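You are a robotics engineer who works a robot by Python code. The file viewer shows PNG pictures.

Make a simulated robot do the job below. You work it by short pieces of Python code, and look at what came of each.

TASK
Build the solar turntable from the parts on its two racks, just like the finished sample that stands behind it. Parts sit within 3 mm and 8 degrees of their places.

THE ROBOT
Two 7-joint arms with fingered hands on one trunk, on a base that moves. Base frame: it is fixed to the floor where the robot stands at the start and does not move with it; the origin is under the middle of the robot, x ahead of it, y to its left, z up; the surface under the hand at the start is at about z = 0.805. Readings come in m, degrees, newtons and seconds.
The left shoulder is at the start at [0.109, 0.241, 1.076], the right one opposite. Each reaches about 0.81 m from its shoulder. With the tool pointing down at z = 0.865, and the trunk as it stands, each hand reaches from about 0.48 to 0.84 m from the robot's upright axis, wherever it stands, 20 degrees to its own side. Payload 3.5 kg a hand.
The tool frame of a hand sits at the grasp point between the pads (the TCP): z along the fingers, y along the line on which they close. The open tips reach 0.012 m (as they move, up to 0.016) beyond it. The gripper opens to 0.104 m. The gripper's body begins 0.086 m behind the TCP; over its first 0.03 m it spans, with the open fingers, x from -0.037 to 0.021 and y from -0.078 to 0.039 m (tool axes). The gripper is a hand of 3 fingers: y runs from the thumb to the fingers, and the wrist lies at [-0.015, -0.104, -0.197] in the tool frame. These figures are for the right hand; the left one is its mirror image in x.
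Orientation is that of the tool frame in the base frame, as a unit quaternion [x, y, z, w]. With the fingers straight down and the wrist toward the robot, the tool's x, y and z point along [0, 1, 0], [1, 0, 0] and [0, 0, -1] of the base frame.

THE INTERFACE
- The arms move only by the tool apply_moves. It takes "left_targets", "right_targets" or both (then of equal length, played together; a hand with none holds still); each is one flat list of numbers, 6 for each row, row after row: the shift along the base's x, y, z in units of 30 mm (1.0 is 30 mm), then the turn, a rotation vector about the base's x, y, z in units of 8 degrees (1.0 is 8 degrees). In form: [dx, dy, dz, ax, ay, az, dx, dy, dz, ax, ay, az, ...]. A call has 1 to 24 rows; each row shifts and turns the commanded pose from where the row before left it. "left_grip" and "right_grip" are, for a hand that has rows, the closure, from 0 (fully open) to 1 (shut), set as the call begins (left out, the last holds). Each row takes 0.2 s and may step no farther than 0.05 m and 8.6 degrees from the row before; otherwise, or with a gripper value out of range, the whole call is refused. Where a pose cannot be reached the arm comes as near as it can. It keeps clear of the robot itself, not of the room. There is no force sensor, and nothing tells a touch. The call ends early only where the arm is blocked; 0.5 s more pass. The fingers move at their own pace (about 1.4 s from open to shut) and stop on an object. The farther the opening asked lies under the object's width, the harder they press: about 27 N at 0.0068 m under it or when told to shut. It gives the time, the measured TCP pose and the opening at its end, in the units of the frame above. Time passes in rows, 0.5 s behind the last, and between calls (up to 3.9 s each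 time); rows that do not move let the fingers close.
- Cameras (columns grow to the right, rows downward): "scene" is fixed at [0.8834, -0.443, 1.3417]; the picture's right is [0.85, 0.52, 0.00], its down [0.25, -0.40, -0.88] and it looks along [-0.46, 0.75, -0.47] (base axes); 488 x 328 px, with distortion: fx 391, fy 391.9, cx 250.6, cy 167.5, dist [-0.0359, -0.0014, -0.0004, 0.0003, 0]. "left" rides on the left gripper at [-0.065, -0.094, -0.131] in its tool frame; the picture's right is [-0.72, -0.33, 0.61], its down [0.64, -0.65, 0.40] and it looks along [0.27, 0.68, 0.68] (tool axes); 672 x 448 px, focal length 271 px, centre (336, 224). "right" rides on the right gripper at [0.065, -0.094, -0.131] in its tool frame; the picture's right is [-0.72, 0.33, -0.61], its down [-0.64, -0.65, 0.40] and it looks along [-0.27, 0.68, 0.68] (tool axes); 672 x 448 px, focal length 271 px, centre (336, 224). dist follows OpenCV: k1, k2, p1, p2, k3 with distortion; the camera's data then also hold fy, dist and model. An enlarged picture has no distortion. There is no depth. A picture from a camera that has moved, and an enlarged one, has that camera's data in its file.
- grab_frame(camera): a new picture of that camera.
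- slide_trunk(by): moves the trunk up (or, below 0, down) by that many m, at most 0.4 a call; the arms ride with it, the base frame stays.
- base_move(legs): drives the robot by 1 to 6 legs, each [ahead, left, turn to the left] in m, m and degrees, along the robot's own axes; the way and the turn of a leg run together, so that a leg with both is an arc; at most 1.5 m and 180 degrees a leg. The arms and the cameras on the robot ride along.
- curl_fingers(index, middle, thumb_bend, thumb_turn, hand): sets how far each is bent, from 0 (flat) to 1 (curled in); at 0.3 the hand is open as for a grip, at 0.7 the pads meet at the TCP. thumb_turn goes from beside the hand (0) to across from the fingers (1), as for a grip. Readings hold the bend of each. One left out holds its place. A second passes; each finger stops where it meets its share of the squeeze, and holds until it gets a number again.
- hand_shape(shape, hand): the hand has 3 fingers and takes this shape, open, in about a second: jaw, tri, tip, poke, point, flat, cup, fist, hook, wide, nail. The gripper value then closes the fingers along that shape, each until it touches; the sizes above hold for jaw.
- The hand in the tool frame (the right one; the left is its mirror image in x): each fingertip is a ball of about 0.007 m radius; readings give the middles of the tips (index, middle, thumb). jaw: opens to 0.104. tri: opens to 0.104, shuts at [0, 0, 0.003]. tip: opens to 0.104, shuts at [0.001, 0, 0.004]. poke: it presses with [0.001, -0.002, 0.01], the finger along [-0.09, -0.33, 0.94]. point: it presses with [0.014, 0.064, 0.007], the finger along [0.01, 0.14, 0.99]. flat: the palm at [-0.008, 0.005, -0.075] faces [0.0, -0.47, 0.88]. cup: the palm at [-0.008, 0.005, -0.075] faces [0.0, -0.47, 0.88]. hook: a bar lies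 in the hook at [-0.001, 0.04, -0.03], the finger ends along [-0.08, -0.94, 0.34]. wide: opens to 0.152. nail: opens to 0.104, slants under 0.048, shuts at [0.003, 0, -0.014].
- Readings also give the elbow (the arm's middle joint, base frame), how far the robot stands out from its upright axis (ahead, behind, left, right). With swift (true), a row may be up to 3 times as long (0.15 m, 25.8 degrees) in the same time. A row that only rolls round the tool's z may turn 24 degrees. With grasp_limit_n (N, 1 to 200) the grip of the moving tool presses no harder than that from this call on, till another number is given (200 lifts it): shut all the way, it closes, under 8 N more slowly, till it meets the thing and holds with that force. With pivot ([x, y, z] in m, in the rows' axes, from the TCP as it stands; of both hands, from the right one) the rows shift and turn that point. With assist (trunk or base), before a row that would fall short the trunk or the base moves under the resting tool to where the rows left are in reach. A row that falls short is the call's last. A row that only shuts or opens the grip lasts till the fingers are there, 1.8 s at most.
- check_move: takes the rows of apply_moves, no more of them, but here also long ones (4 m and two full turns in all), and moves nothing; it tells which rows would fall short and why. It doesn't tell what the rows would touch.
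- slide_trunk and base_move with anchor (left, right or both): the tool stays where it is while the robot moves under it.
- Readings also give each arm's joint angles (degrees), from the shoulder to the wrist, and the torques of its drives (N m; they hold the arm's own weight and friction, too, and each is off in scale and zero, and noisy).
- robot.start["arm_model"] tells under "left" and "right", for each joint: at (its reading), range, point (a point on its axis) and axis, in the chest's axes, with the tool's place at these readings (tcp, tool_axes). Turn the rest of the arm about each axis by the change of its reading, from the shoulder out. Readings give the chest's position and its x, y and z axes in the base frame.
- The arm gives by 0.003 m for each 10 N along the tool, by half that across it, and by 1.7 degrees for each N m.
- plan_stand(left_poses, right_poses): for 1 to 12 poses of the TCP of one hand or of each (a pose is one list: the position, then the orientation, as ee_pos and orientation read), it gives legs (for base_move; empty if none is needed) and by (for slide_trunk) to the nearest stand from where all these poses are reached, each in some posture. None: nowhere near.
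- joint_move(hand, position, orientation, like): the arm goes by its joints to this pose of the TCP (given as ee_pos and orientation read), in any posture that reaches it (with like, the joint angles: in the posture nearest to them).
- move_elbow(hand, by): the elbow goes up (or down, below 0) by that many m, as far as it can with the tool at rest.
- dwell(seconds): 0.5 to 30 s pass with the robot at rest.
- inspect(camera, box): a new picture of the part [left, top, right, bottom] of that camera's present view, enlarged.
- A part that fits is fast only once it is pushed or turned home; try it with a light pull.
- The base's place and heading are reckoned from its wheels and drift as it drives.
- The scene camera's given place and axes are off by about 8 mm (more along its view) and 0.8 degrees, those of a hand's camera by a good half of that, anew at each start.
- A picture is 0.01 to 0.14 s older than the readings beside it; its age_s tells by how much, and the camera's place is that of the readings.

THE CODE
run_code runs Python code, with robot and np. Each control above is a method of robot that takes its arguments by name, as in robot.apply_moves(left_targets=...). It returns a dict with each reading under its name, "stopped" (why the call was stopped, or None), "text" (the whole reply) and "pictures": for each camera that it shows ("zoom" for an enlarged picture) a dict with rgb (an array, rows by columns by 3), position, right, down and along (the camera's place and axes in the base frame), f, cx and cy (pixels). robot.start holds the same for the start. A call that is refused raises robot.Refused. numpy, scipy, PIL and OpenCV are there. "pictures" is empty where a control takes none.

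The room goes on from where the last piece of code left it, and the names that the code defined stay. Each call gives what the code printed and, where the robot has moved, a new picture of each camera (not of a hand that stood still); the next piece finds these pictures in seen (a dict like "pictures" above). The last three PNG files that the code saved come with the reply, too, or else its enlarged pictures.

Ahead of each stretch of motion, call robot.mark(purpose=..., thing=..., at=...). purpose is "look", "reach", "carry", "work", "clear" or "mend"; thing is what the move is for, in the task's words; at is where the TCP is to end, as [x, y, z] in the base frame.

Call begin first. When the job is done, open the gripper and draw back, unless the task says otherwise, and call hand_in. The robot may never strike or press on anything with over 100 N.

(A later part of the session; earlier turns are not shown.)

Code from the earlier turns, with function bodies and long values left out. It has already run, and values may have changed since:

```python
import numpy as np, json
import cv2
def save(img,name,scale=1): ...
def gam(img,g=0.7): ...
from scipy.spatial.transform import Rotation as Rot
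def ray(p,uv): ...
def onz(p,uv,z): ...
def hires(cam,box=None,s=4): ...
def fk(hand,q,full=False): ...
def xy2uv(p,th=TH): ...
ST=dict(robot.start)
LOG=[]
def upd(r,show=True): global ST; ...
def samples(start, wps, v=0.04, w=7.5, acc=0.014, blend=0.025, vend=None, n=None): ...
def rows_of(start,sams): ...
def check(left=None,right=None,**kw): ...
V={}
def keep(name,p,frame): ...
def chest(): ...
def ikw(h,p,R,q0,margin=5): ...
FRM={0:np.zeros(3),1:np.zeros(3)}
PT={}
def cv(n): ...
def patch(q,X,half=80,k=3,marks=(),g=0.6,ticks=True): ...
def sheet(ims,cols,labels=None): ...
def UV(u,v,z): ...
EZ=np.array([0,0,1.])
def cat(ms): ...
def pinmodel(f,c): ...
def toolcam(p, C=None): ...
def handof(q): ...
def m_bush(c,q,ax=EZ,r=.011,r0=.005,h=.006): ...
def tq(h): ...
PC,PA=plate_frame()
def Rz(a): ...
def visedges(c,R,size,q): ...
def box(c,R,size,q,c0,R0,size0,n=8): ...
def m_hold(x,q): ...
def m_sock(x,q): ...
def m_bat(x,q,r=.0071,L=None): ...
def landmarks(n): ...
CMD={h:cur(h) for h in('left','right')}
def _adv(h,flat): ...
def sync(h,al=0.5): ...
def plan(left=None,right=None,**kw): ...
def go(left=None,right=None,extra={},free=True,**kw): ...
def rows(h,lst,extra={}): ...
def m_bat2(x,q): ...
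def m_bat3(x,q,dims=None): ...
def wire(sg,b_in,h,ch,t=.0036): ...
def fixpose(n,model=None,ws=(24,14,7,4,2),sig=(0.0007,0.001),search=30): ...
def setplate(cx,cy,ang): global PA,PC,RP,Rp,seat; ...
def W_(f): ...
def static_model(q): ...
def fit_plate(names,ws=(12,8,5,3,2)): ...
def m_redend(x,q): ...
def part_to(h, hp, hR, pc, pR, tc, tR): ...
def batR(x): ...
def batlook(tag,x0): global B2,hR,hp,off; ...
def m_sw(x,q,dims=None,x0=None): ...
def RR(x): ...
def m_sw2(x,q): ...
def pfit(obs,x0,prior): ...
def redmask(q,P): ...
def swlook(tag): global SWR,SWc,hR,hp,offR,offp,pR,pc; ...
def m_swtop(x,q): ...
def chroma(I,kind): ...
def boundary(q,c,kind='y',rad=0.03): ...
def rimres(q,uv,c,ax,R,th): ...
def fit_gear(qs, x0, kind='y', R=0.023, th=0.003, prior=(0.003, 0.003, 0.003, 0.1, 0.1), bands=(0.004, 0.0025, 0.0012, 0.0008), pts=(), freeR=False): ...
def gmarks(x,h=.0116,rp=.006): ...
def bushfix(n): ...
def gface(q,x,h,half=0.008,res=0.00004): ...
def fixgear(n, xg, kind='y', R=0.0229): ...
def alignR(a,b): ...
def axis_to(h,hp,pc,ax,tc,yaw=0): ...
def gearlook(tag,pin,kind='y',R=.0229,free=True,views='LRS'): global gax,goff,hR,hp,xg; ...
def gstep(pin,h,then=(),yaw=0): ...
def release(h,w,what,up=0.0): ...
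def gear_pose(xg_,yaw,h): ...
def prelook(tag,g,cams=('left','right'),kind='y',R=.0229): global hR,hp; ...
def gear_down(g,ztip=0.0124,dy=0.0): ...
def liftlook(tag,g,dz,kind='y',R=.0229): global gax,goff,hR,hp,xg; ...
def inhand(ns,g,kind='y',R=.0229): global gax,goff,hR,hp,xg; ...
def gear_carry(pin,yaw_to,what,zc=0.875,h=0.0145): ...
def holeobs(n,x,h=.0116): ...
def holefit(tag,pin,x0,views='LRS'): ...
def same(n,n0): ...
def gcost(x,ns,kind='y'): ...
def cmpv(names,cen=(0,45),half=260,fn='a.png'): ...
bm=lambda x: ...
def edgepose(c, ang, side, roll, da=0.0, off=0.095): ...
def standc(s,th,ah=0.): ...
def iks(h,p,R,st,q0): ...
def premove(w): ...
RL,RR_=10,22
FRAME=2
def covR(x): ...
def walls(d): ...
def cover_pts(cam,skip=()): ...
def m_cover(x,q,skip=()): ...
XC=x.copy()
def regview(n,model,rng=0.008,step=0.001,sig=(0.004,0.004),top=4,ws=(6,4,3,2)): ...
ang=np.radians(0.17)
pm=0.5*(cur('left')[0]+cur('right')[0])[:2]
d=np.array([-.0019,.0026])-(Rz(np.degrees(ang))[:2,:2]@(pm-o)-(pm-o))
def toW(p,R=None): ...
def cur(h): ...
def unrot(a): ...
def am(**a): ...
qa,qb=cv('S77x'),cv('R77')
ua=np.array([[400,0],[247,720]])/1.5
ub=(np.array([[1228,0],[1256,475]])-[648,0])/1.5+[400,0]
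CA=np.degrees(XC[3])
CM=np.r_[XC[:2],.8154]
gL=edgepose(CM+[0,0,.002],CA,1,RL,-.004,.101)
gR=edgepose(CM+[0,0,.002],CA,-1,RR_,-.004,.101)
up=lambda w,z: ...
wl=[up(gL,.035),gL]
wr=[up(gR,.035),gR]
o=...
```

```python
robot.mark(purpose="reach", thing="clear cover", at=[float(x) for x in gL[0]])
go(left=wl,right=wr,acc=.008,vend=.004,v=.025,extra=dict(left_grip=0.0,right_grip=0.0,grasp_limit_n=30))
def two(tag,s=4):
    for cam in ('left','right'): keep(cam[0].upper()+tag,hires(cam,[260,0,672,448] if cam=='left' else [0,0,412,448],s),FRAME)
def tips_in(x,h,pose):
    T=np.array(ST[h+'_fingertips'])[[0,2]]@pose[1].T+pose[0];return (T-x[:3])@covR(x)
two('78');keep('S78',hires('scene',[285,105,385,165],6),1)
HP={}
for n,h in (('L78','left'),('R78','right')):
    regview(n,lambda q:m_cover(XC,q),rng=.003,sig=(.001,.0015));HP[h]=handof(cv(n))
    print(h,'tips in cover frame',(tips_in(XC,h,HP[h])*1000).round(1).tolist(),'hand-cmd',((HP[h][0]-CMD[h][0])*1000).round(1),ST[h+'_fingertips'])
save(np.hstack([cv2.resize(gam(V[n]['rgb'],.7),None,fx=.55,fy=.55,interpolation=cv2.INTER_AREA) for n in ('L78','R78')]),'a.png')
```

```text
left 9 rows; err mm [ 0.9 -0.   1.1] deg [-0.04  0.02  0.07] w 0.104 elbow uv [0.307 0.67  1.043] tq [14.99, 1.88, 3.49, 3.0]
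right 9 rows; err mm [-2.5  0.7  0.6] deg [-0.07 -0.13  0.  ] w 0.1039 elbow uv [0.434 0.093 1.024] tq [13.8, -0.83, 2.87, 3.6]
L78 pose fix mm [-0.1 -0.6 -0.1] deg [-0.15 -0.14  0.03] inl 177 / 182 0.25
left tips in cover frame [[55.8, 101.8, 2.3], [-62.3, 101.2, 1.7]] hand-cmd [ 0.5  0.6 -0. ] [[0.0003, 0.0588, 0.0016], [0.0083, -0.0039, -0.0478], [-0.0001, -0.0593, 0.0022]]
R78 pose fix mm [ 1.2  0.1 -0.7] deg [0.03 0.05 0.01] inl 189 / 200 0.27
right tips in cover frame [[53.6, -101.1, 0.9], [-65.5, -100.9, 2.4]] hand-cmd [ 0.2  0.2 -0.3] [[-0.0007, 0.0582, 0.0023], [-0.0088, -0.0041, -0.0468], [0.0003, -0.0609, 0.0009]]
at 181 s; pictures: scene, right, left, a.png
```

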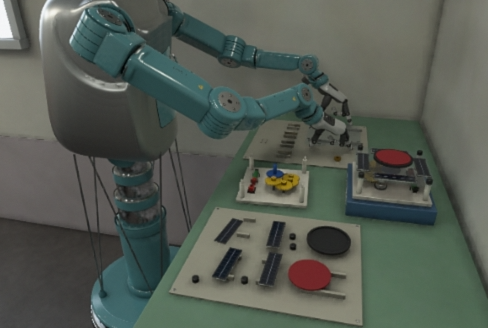

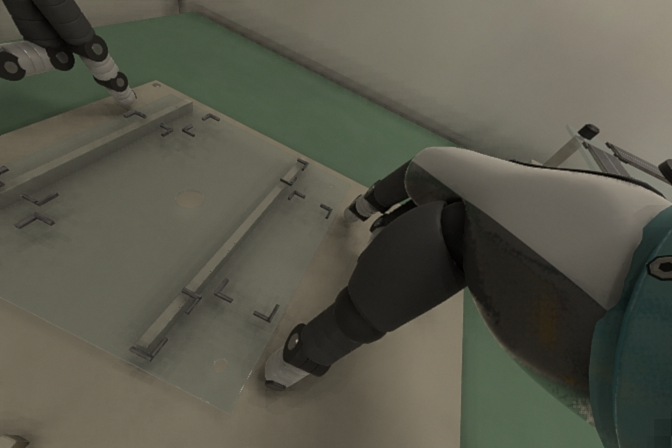

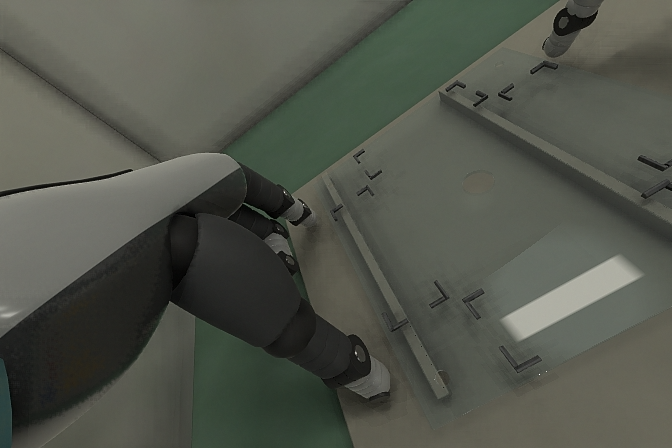

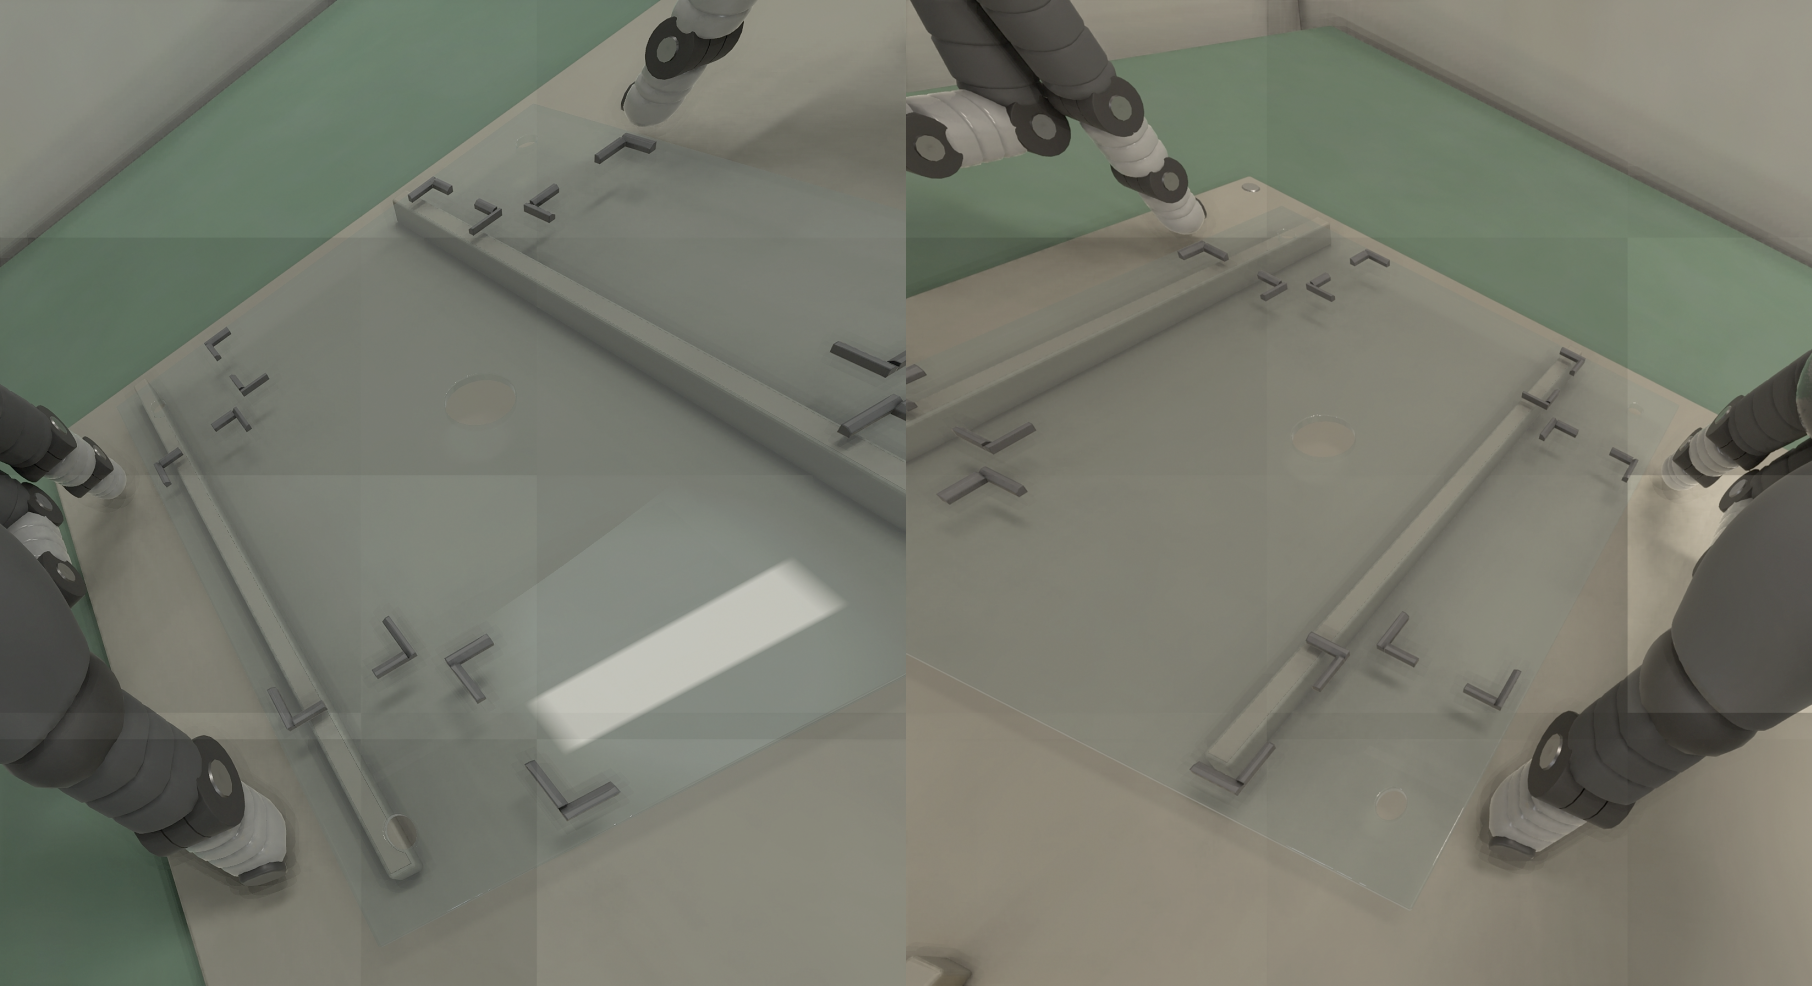

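```python
def rows2(l,r,extra={}):
    f=lambda lst:[float(x) for d in lst for x in np.r_[np.array(d[:3])/.03,np.array(list(d[3:])+[0]*(6-len(d)))/8]]
    return am(left_targets=f(l),right_targets=f(r),**extra)
eb=Rz(CA)[:,1]
st_=[(.002,.002),(.002,.0016),(.002,0),(.0015,0),(.0012,0),(.001,0)]
robot.mark(purpose="reach", thing="clear cover", at=[float(x) for x in gL[0]-eb*.0097-EZ*.0036])
rows2([-eb*a*1.03-EZ*z for a,z in st_],[eb*a*.98-EZ*z for a,z in st_])
def covlook(tag,static=None,x0=None):
    # cover in each hand's camera; returns the fits in each view's own (uncorrected) world
    global XC
    two(tag);o={}
    for n,h in (('L'+tag,'left'),('R'+tag,'right')):
        regview(n,lambda q:m_cover(XC,q),rng=.003,sig=(.02,.01));HP[h]=handof(cv(n))
        print(h,'tips in cover frame',(tips_in(XC,h,HP[h])*1000).round(1).tolist(),'hand-cmd',((HP[h][0]-CMD[h][0])@Rz(CA)*1000).round(1),'reading-cmd',((cur(h)[0]-CMD[h][0])@Rz(CA)*1000).round(1),ST[h+'_fingertips'][::2],tq(h))
covlook('79')
def pair(tag,k=.5,fn='a.png'): save(np.hstack([cv2.resize(gam(V[n]['rgb'],.7),None,fx=k,fy=k,interpolation=cv2.INTER_AREA) for n in ('L'+tag,'R'+tag)]),fn)
pair('79')
```

```text
L79 pose fix mm [-0.3 -0.9 -0.6] deg [0.03 0.16 0.09] inl 139 / 183 0.46
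left tips in cover frame [[53.6, 92.9, -2.6], [-63.8, 93.3, -0.8]] hand-cmd [-0.3  1.1  0.2] reading-cmd [-0.4  2.7  0.3] [[0.0007, 0.0576, 0.0028], [0.0012, -0.0598, 0.0012]] [14.72 -0.41  3.3   4.58  0.72  0.56  0.15]
R79 pose fix mm [-2.7 -2.9 -3.3] deg [ 0.63 -0.14 -0.33] inl 188 / 207 0.42
right tips in cover frame [[51.0, -95.3, -5.8], [-68.1, -95.8, -5.3]] hand-cmd [-2.3 -3.3 -3.7] reading-cmd [ 0.3 -1.4 -1.7] [[-0.0007, 0.0582, 0.0023], [-0.001, -0.0609, 0.0007]] [14.39 -3.11  2.74  4.94 -0.14  1.04 -0.01]
at 187 s; pictures: scene, right, left, a.png
```

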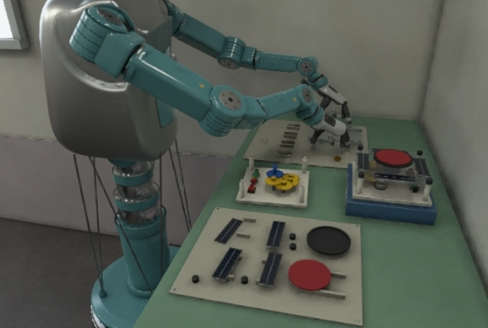

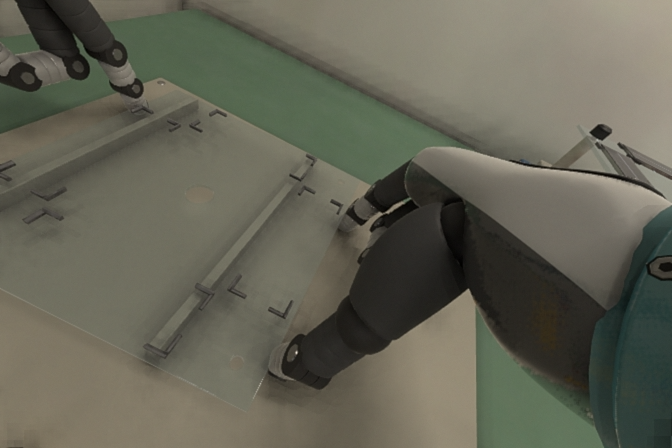

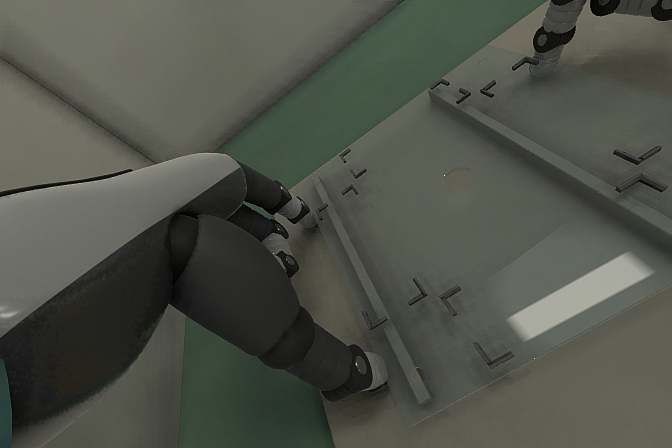

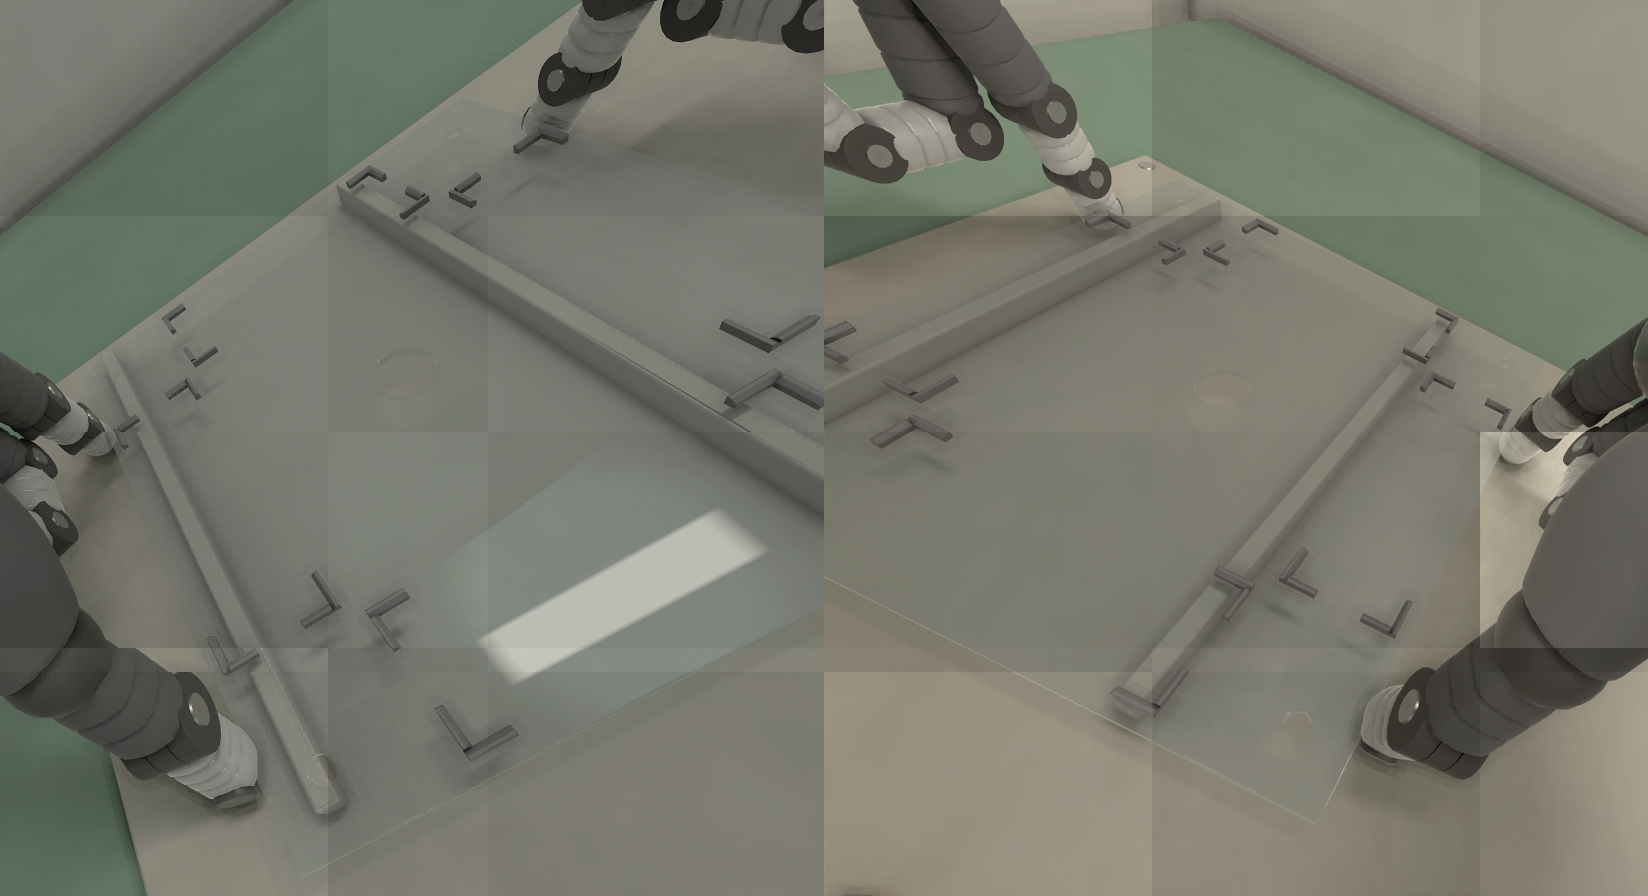

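```python
ims=[]
for t in ('78','79'):
    for c,h in (('L','left'),('R','right')):
        q=toolcam(V[c+t])
        for y in (-.058,.056): ims.append(patch(q,np.array([0,y,-.008]),200 if y<0 else 130,230/(200 if y<0 else 130),[(np.array([[0,y*1.03,.002]]),(255,0,0))],g=.6,ticks=False))
save(sheet(ims,4),'a.png');print(ST['right_bend'],ST['left_bend'],ST['right_width'],ST['left_width'])
keep('S79',hires('scene',[285,105,385,165],6),1)
save(np.hstack([cv2.resize(gam(V[n]['rgb'],.7),None,fx=1.55,fy=1.55,interpolation=cv2.INTER_CUBIC) for n in ('S78','S79')]),'b.png')
```

```text
[0.3, 0.93, 0.34, 0.98] [0.31, 0.93, 0.34, 0.98] 0.0984 0.0952
at 189 s; pictures: a.png, b.png
```

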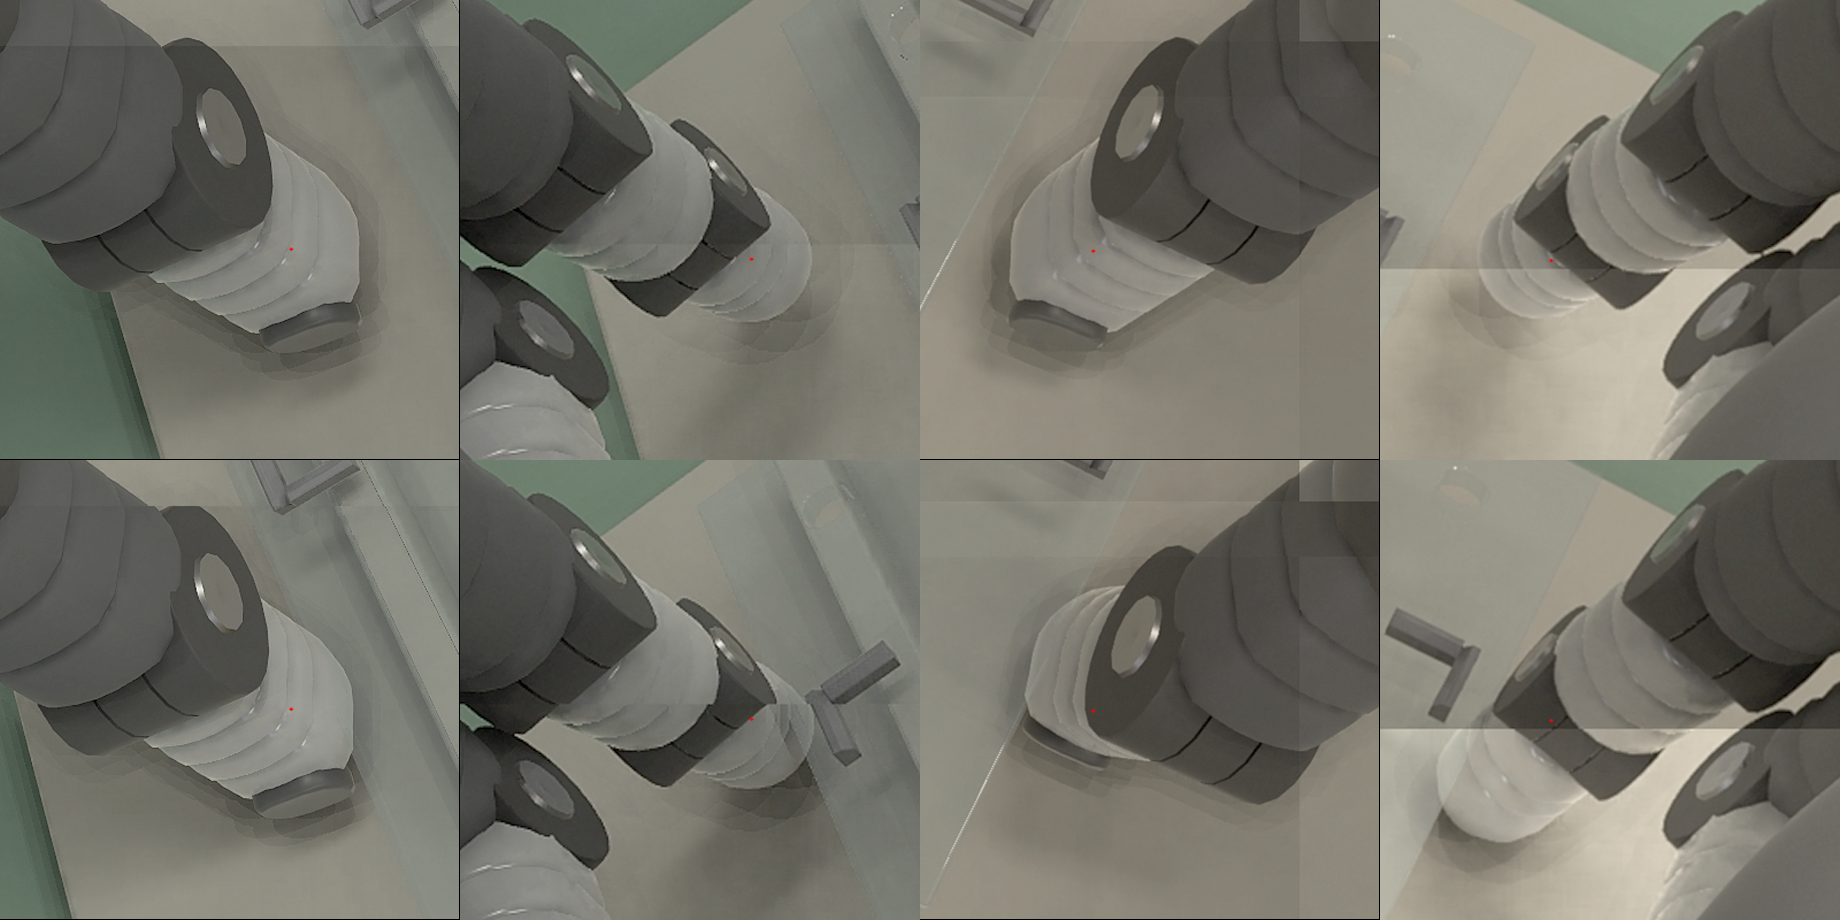

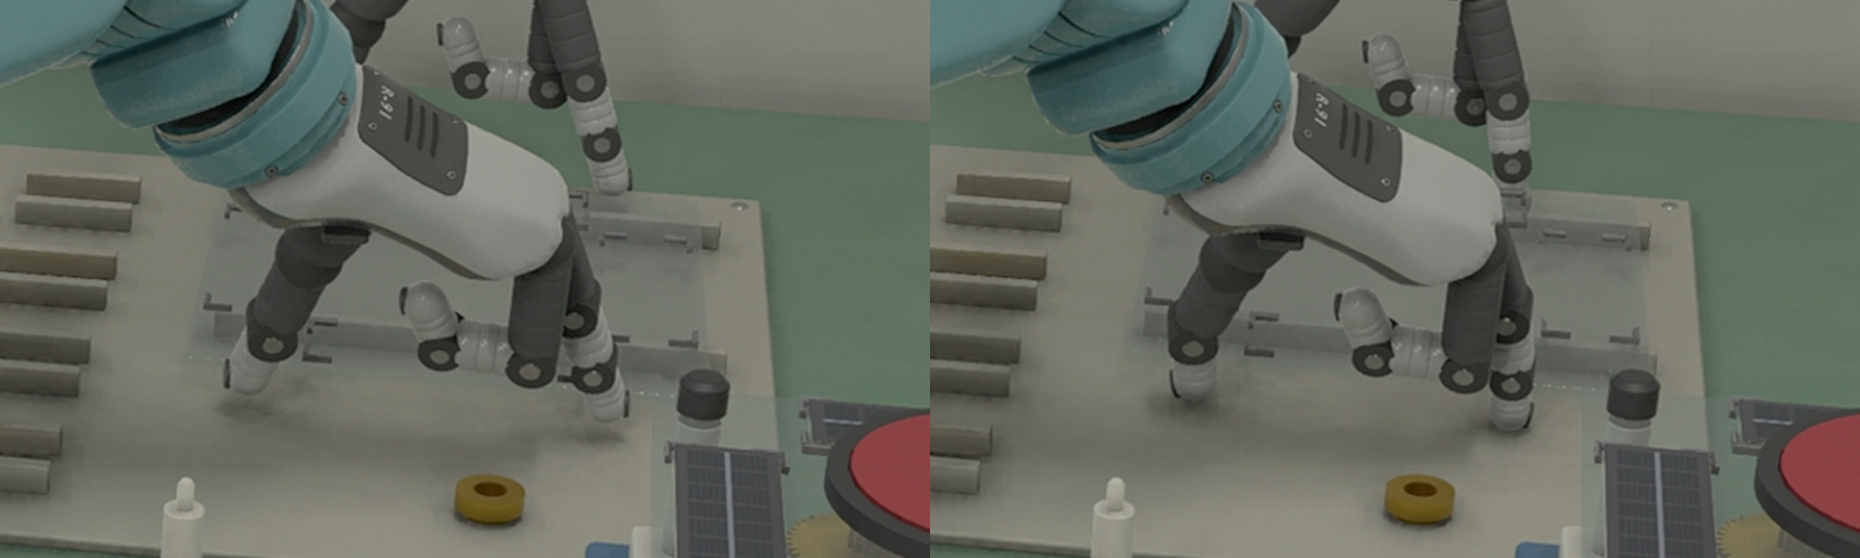

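```python
r=robot.grab_frame(camera='scene');print(r['text'][:1200])
covlook('80');keep('S80',hires('scene',[285,105,385,165],6),1)
ims=[]
for t in ('79','80'):
    for c,h in (('L','left'),('R','right')):
        q=toolcam(V[c+t])
        for y in (-.058,.056): ims.append(patch(q,np.array([0,y,-.008]),200 if y<0 else 130,230/(200 if y<0 else 130),[(np.array([[0,y*1.03,.002]]),(255,0,0))],g=.6,ticks=False))
save(sheet(ims,4),'a.png')
save(np.hstack([cv2.resize(gam(V[n]['rgb'],.7),None,fx=1.55,fy=1.55,interpolation=cv2.INTER_CUBIC) for n in ('S79','S80')]),'b.png')
```

```text
taken
L80 pose fix mm [-1.8 -1.6  0.8] deg [-0.07  0.47 -0.21] inl 115 / 162 0.46
left tips in cover frame [[49.2, 93.7, -2.7], [-68.2, 94.8, -0.1]] hand-cmd [-4.7  2.3  0.5] reading-cmd [-0.4  2.7  0.3] [[0.0007, 0.0576, 0.0028], [0.0012, -0.0598, 0.0012]] [14.72 -0.41  3.3   4.58  0.72  0.56  0.15]
R80 pose fix mm [-1.6 -4.  -2.8] deg [ 0.73 -0.14 -0.04] inl 180 / 208 0.26
right tips in cover frame [[51.3, -94.7, -6.0], [-67.8, -95.8, -5.6]] hand-cmd [-2.1 -3.  -3.9] reading-cmd [ 0.3 -1.4 -1.7] [[-0.0007, 0.0582, 0.0023], [-0.001, -0.0609, 0.0007]] [14.39 -3.11  2.74  4.94 -0.14  1.04 -0.01]
at 197 s; pictures: a.png, b.png
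```

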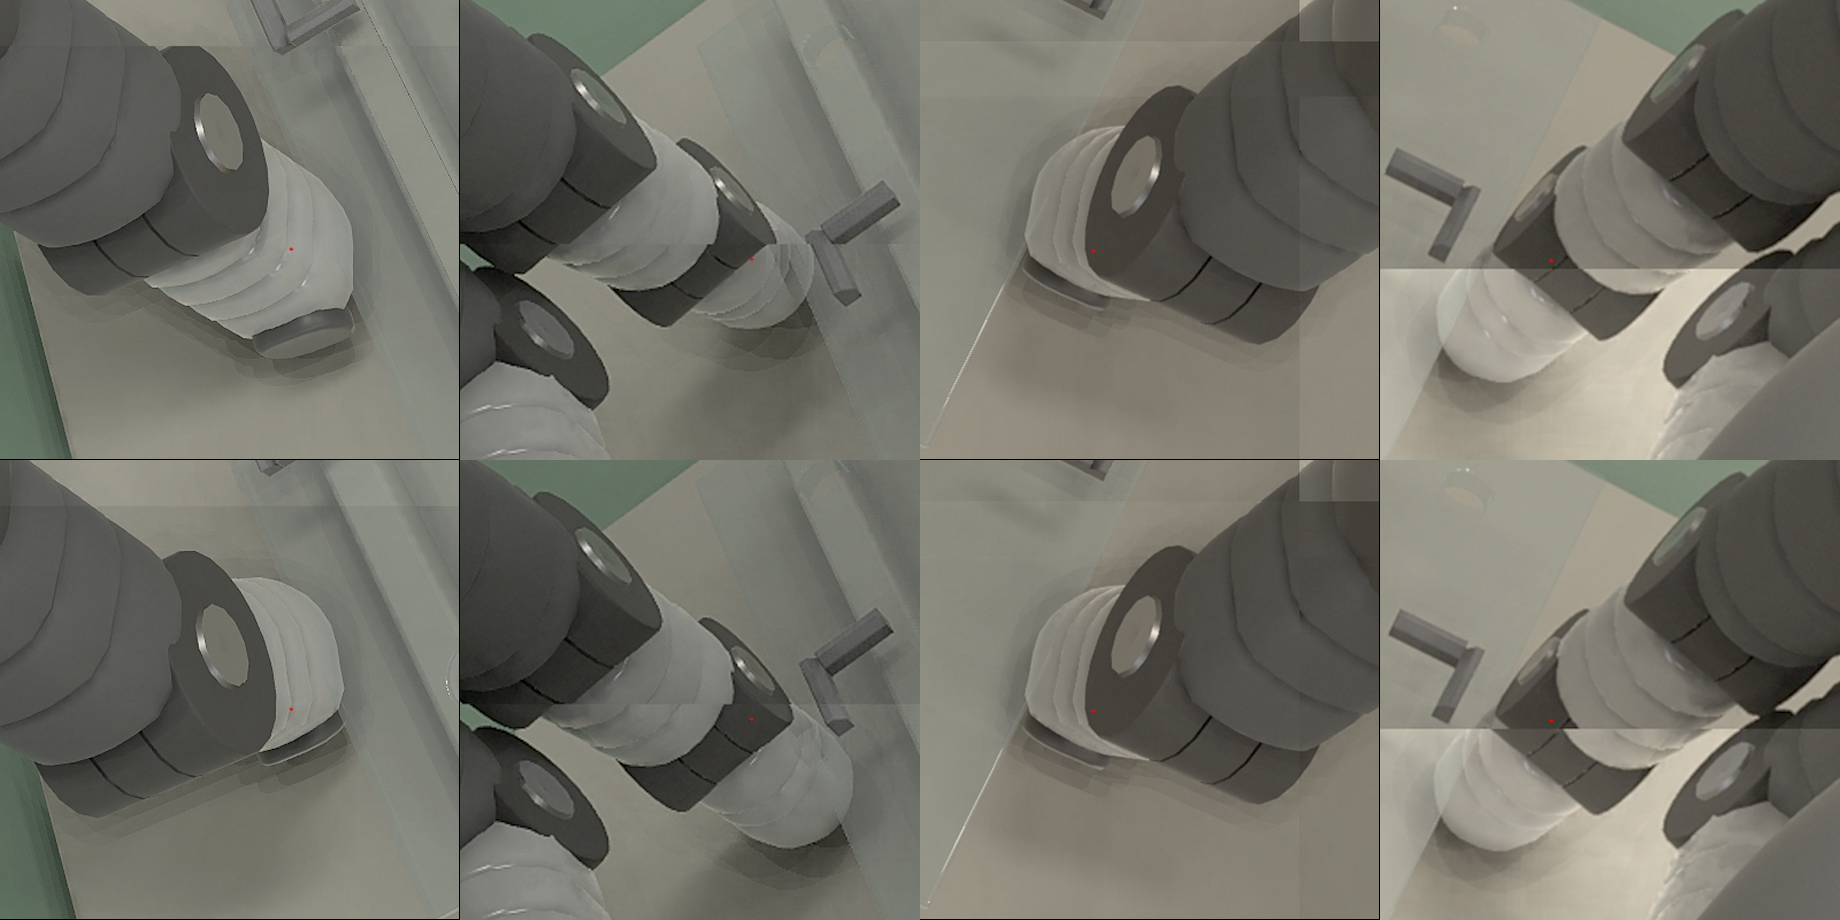

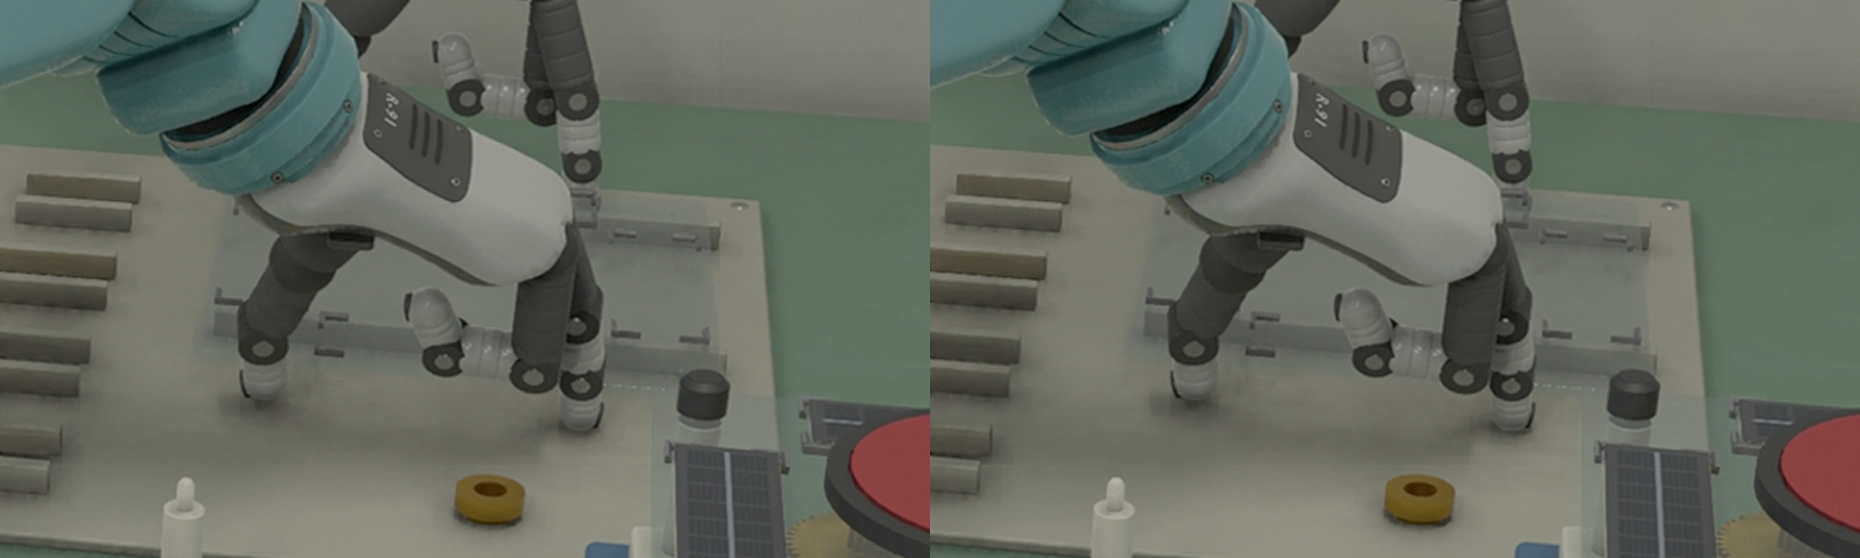

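```python
r=upd(robot.dwell(seconds=0.5));print(r['text'][:1600])
for h in ('left','right'): print(h,((cur(h)[0]-CMD[h][0])@Rz(CA)*1000).round(1),np.degrees(Rot.from_matrix(cur(h)[1]@CMD[h][1].T).as_rotvec()@Rz(CA)).round(2))
```

```text
time_s: 199.6
left_ee_pos: [0.4518, 0.8029, 0.8149]
left_orientation: [0.578, 0.812, -0.049, 0.069]
left_width: 0.0822
left_shape: nail
left_bend: [0.38, 0.93, 0.38, 0.98]
left_fingertips: [[-0.0001, 0.0481, 0.0035], [0.0083, -0.0039, -0.0478], [-0.0004, -0.0562, 0.0009]]
left_joint angles: [59.5, 24.6, -47.1, 54.1, 54.0, -49.6, 7.5]
left_joint torques: [14.8, -1.46, 3.26, 4.61, 1.1, 0.54, 0.2]
left_elbow: [0.0721, 0.731, 1.0396]
right_ee_pos: [0.5148, 0.6246, 0.8166]
right_orientation: [0.569, 0.801, 0.109, -0.152]
right_width: 0.0841
right_shape: nail
right_bend: [0.38, 0.93, 0.38, 0.98]
right_fingertips: [[0.0012, 0.0484, 0.0045], [-0.0088, -0.0041, -0.0468], [-0.0002, -0.0564, 0.001]]
right_joint angles: [61.4, 3.4, -67.8, 59.7, 21.0, -53.6, 79.0]
right_joint torques: [14.19, -4.0, 2.65, 5.5, 0.13, 1.23, 0.1]
right_elbow: [0.3768, 0.2396, 1.0303]
trunk travel left (down, up): [-0.296, 0.458]
robot x, y, heading: [-0.0158, 0.28, 30.0]
stands out: [0.724, 0.24, 0.421, 0.307]
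chest position: [0.0256, 0.3033, 1.2016]
chest axes: [[0.858, 0.4966, -0.1308], [-0.5009, 0.8655, 0.0], [0.1132, 0.0655, 0.9914]]
left [-1.7  4.  -2.3] [ 0.31 -0.03  0.12]
right [ 1.1 -1.6 -0.2] [-0.4  -0.05  0.24]
at 200 s; pictures: scene
```

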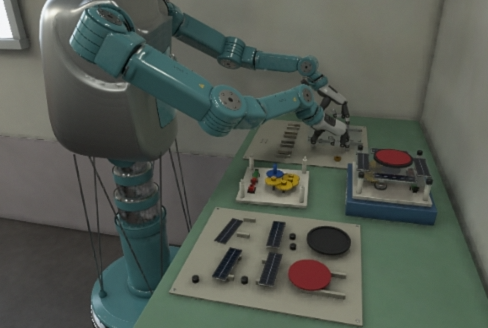

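```python
def force(h,t0):
    c,A=chest();q=np.array(ST[h+'_joint angles']);p,a,pts,axs=fk(h,q,True);J=np.cross(axs,p-pts)
    F=np.linalg.lstsq(J,np.array(ST[h+'_joint torques'])-t0,rcond=None)[0];return (A@F)@Rz(CA)
T0={h:np.array([l for l in LOG if abs(l['time_s']-181)<1.2][0][h+'_joint torques']) for h in ('left','right')}
print({h:force(h,T0[h]).round(1) for h in T0})
robot.mark(purpose="carry", thing="clear cover", at=[float(x) for x in edgepose(np.r_[PC[:2],.8535],PA,1,RL,-.008)[0]])
lst=[(0,0,z) for z in (.001,.002,.003,.003,.003)]
rows2(lst,lst)
print({h:force(h,T0[h]).round(1) for h in T0},ST['left_bend'],ST['right_bend'])
keep('S81',hires('scene',[285,105,385,165],6),1)
XC0=XC.copy();XC=XC+np.r_[Rz(CA)@[.003,.001,.013],0,0,0]
covlook('81')
save(cv2.resize(gam(V['S81']['rgb'],.7),None,fx=1.55,fy=1.55,interpolation=cv2.INTER_CUBIC),'b.png')
```

```text
{'left': array([-1.1, -4.9,  1. ]), 'right': array([-2.3,  3.3,  1.6])}
{'left': array([-2.3, -4.4,  2.4]), 'right': array([-3.6,  0.8,  4.5])} [0.38, 0.93, 0.38, 0.98] [0.38, 0.93, 0.38, 0.98]
L81 pose fix mm [-1.8 -1.9 -0.6] deg [ 0.51 -0.56 -0.22] inl 172 / 190 0.43
left tips in cover frame [[40.6, 93.7, -5.1], [-63.3, 93.6, -2.4]] hand-cmd [-0.5  3.5 -0.2] reading-cmd [-0.5  3.5 -0.1] [[0.0007, 0.0477, 0.0046], [-0.0004, -0.0562, 0.0009]] [15.13 -0.84  3.46  4.94  0.95  0.62  0.2 ]
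R81 pose fix mm [ 1.1 -0.8 -0. ] deg [0.21 0.03 0.  ] inl 114 / 161 0.44
right tips in cover frame [[40.9, -94.1, -7.4], [-62.2, -94.5, -4.9]] hand-cmd [ 1.1 -2.7 -2.7] reading-cmd [ 0.6 -2.8 -0.8] [[0.0001, 0.0477, 0.0039], [0.0009, -0.0554, 0.0016]] [15.1  -3.18  3.17  5.79 -0.05  1.21  0.04]
at 205 s; pictures: scene, right, left, b.png
```

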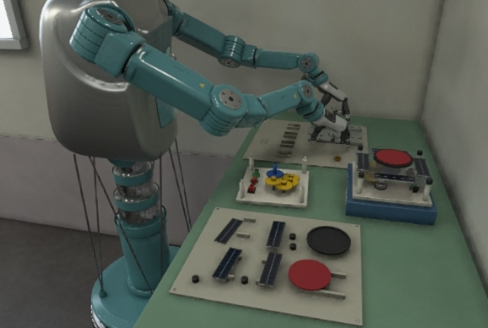

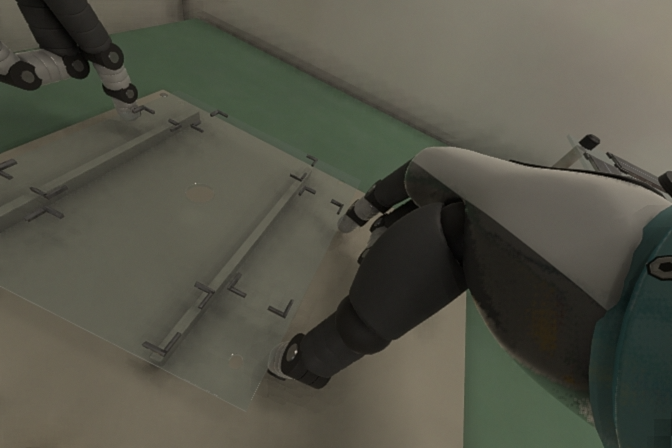

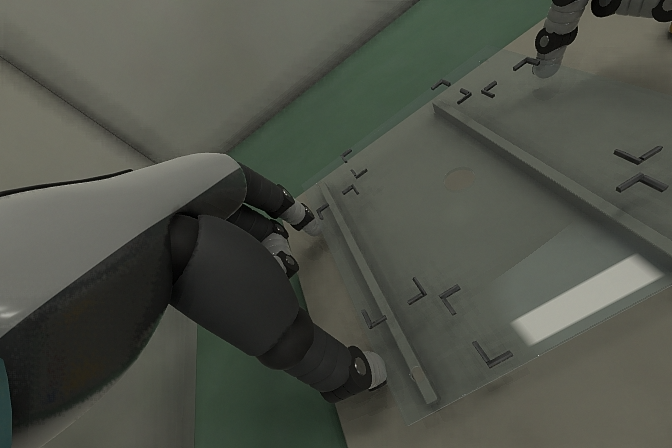

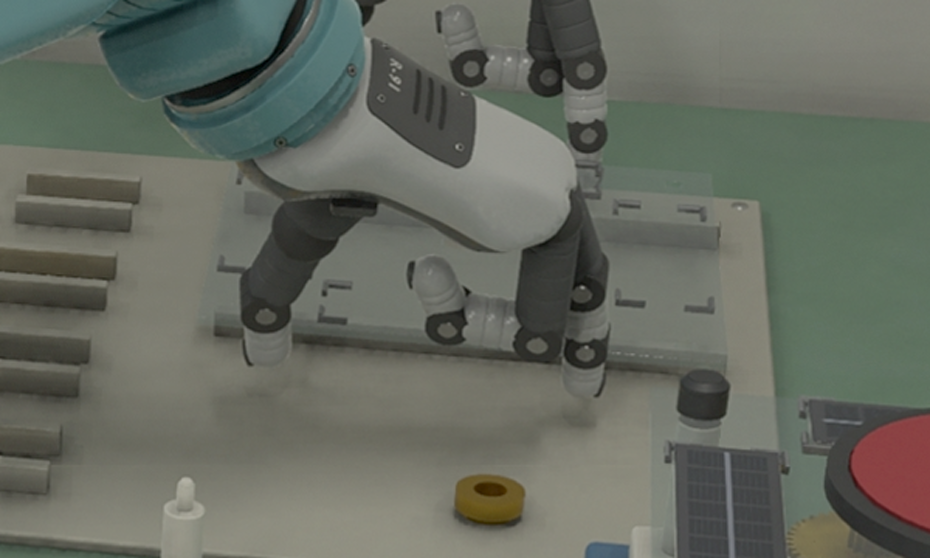

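```python
def rigid(c0,wps,**kw):
    # c0=(p,R) of the held thing; both hands keep their commanded offsets
    S=samples(c0,wps,**kw);a={}
    for h in ('left','right'):
        p,R=CMD[h];o=c0[1].T@(p-c0[0]);Ro=c0[1].T@R
        a[h]=[(pp+RR@o,RR@Ro) for pp,RR in S]
    return a,{h+'_targets':rows_of(CMD[h],a[h]) for h in a}
c0=(XC[:3].copy(),Rz(CA))
wps=[(UV(.690,.515,.866),Rz(CA)),(UV(.590,.43,.899),Rz(CA+1)),(np.r_[PC[:2],.899],Rz(PA)),(np.r_[PC[:2],.882],Rz(PA))]
a,T=rigid(c0,wps,v=.028,acc=.006,vend=.003,blend=.03);print(len(a['left']))
for h in a:
    q=np.array(ST[h+'_joint angles']);o=[]
    for p,R in a[h]: q,e,el=ikw(h,p,R,q);o.append(float(xy2uv(el)[1].round(2)))
    print(h,q.round(0),e,o)
print(robot.check_move(**unrot(T))['text'])
print([tuple(xy2uv(p).round(3).tolist()) for p,R in a['right']])
```

```text
22
left [ 51.   1. -67.  99.  12. -89.  68.] 1.5461272430505018e-05 [0.67, 0.68, 0.69, 0.69, 0.7, 0.71, 0.71, 0.71, 0.71, 0.7, 0.68, 0.66, 0.65, 0.63, 0.61, 0.59, 0.57, 0.55, 0.54, 0.54, 0.54, 0.54]
right [ 37.  81. -57. 129.  35. -41.  82.] 2.963948280027333e-05 [0.1, 0.1, 0.09, 0.07, 0.05, 0.02, 0.0, -0.02, -0.04, -0.06, -0.09, -0.12, -0.14, -0.16, -0.19, -0.2, -0.22, -0.23, -0.23, -0.23, -0.23, -0.23]
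every row is in reach
left fingertips at the last pose, as now bent (base frame): [[0.474, 0.436, 0.877], [0.418, 0.432, 0.927], [0.377, 0.397, 0.881]]
right fingertips at the last pose, as now bent (base frame): [[0.541, 0.268, 0.876], [0.502, 0.223, 0.921], [0.443, 0.228, 0.88]]
[(0.687, 0.427, 0.834), (0.686, 0.425, 0.845), (0.681, 0.421, 0.86), (0.668, 0.409, 0.87), (0.649, 0.393, 0.876), (0.629, 0.376, 0.883), (0.61, 0.359, 0.889), (0.593, 0.341, 0.895), (0.582, 0.319, 0.898), (0.578, 0.293, 0.898), (0.575, 0.267, 0.898), (0.571, 0.241, 0.898), (0.568, 0.214, 0.898), (0.564, 0.188, 0.898), (0.561, 0.162, 0.898), (0.557, 0.135, 0.898), (0.554, 0.113, 0.898), (0.552, 0.094, 0.898), (0.55, 0.08, 0.897), (0.55, 0.076, 0.891), (0.55, 0.076, 0.884), (0.55, 0.076, 0.881)]
at 208 s; pictures: scene
```

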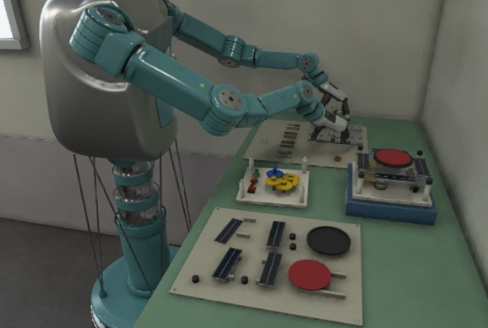

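```python
am(**T)
print({h:((cur(h)[0]-CMD[h][0])@Rz(PA)*1000).round(1) for h in T0},ST['left_bend'],ST['right_bend'],ST['time_s'])
two('82');keep('S82',hires('scene',[225,130,325,212],6),1)
pair('82');save(cv2.resize(gam(V['S82']['rgb'],.7),None,fx=1.8,fy=1.8,interpolation=cv2.INTER_CUBIC),'b.png')
```

```text
{'left': array([ 1.1,  2.7, -0.9]), 'right': array([ 1.6, -3.3,  0. ])} [0.38, 0.93, 0.38, 0.99] [0.38, 0.93, 0.38, 0.98] 214.4
at 220 s; pictures: scene, right, left, a.png, b.png
```

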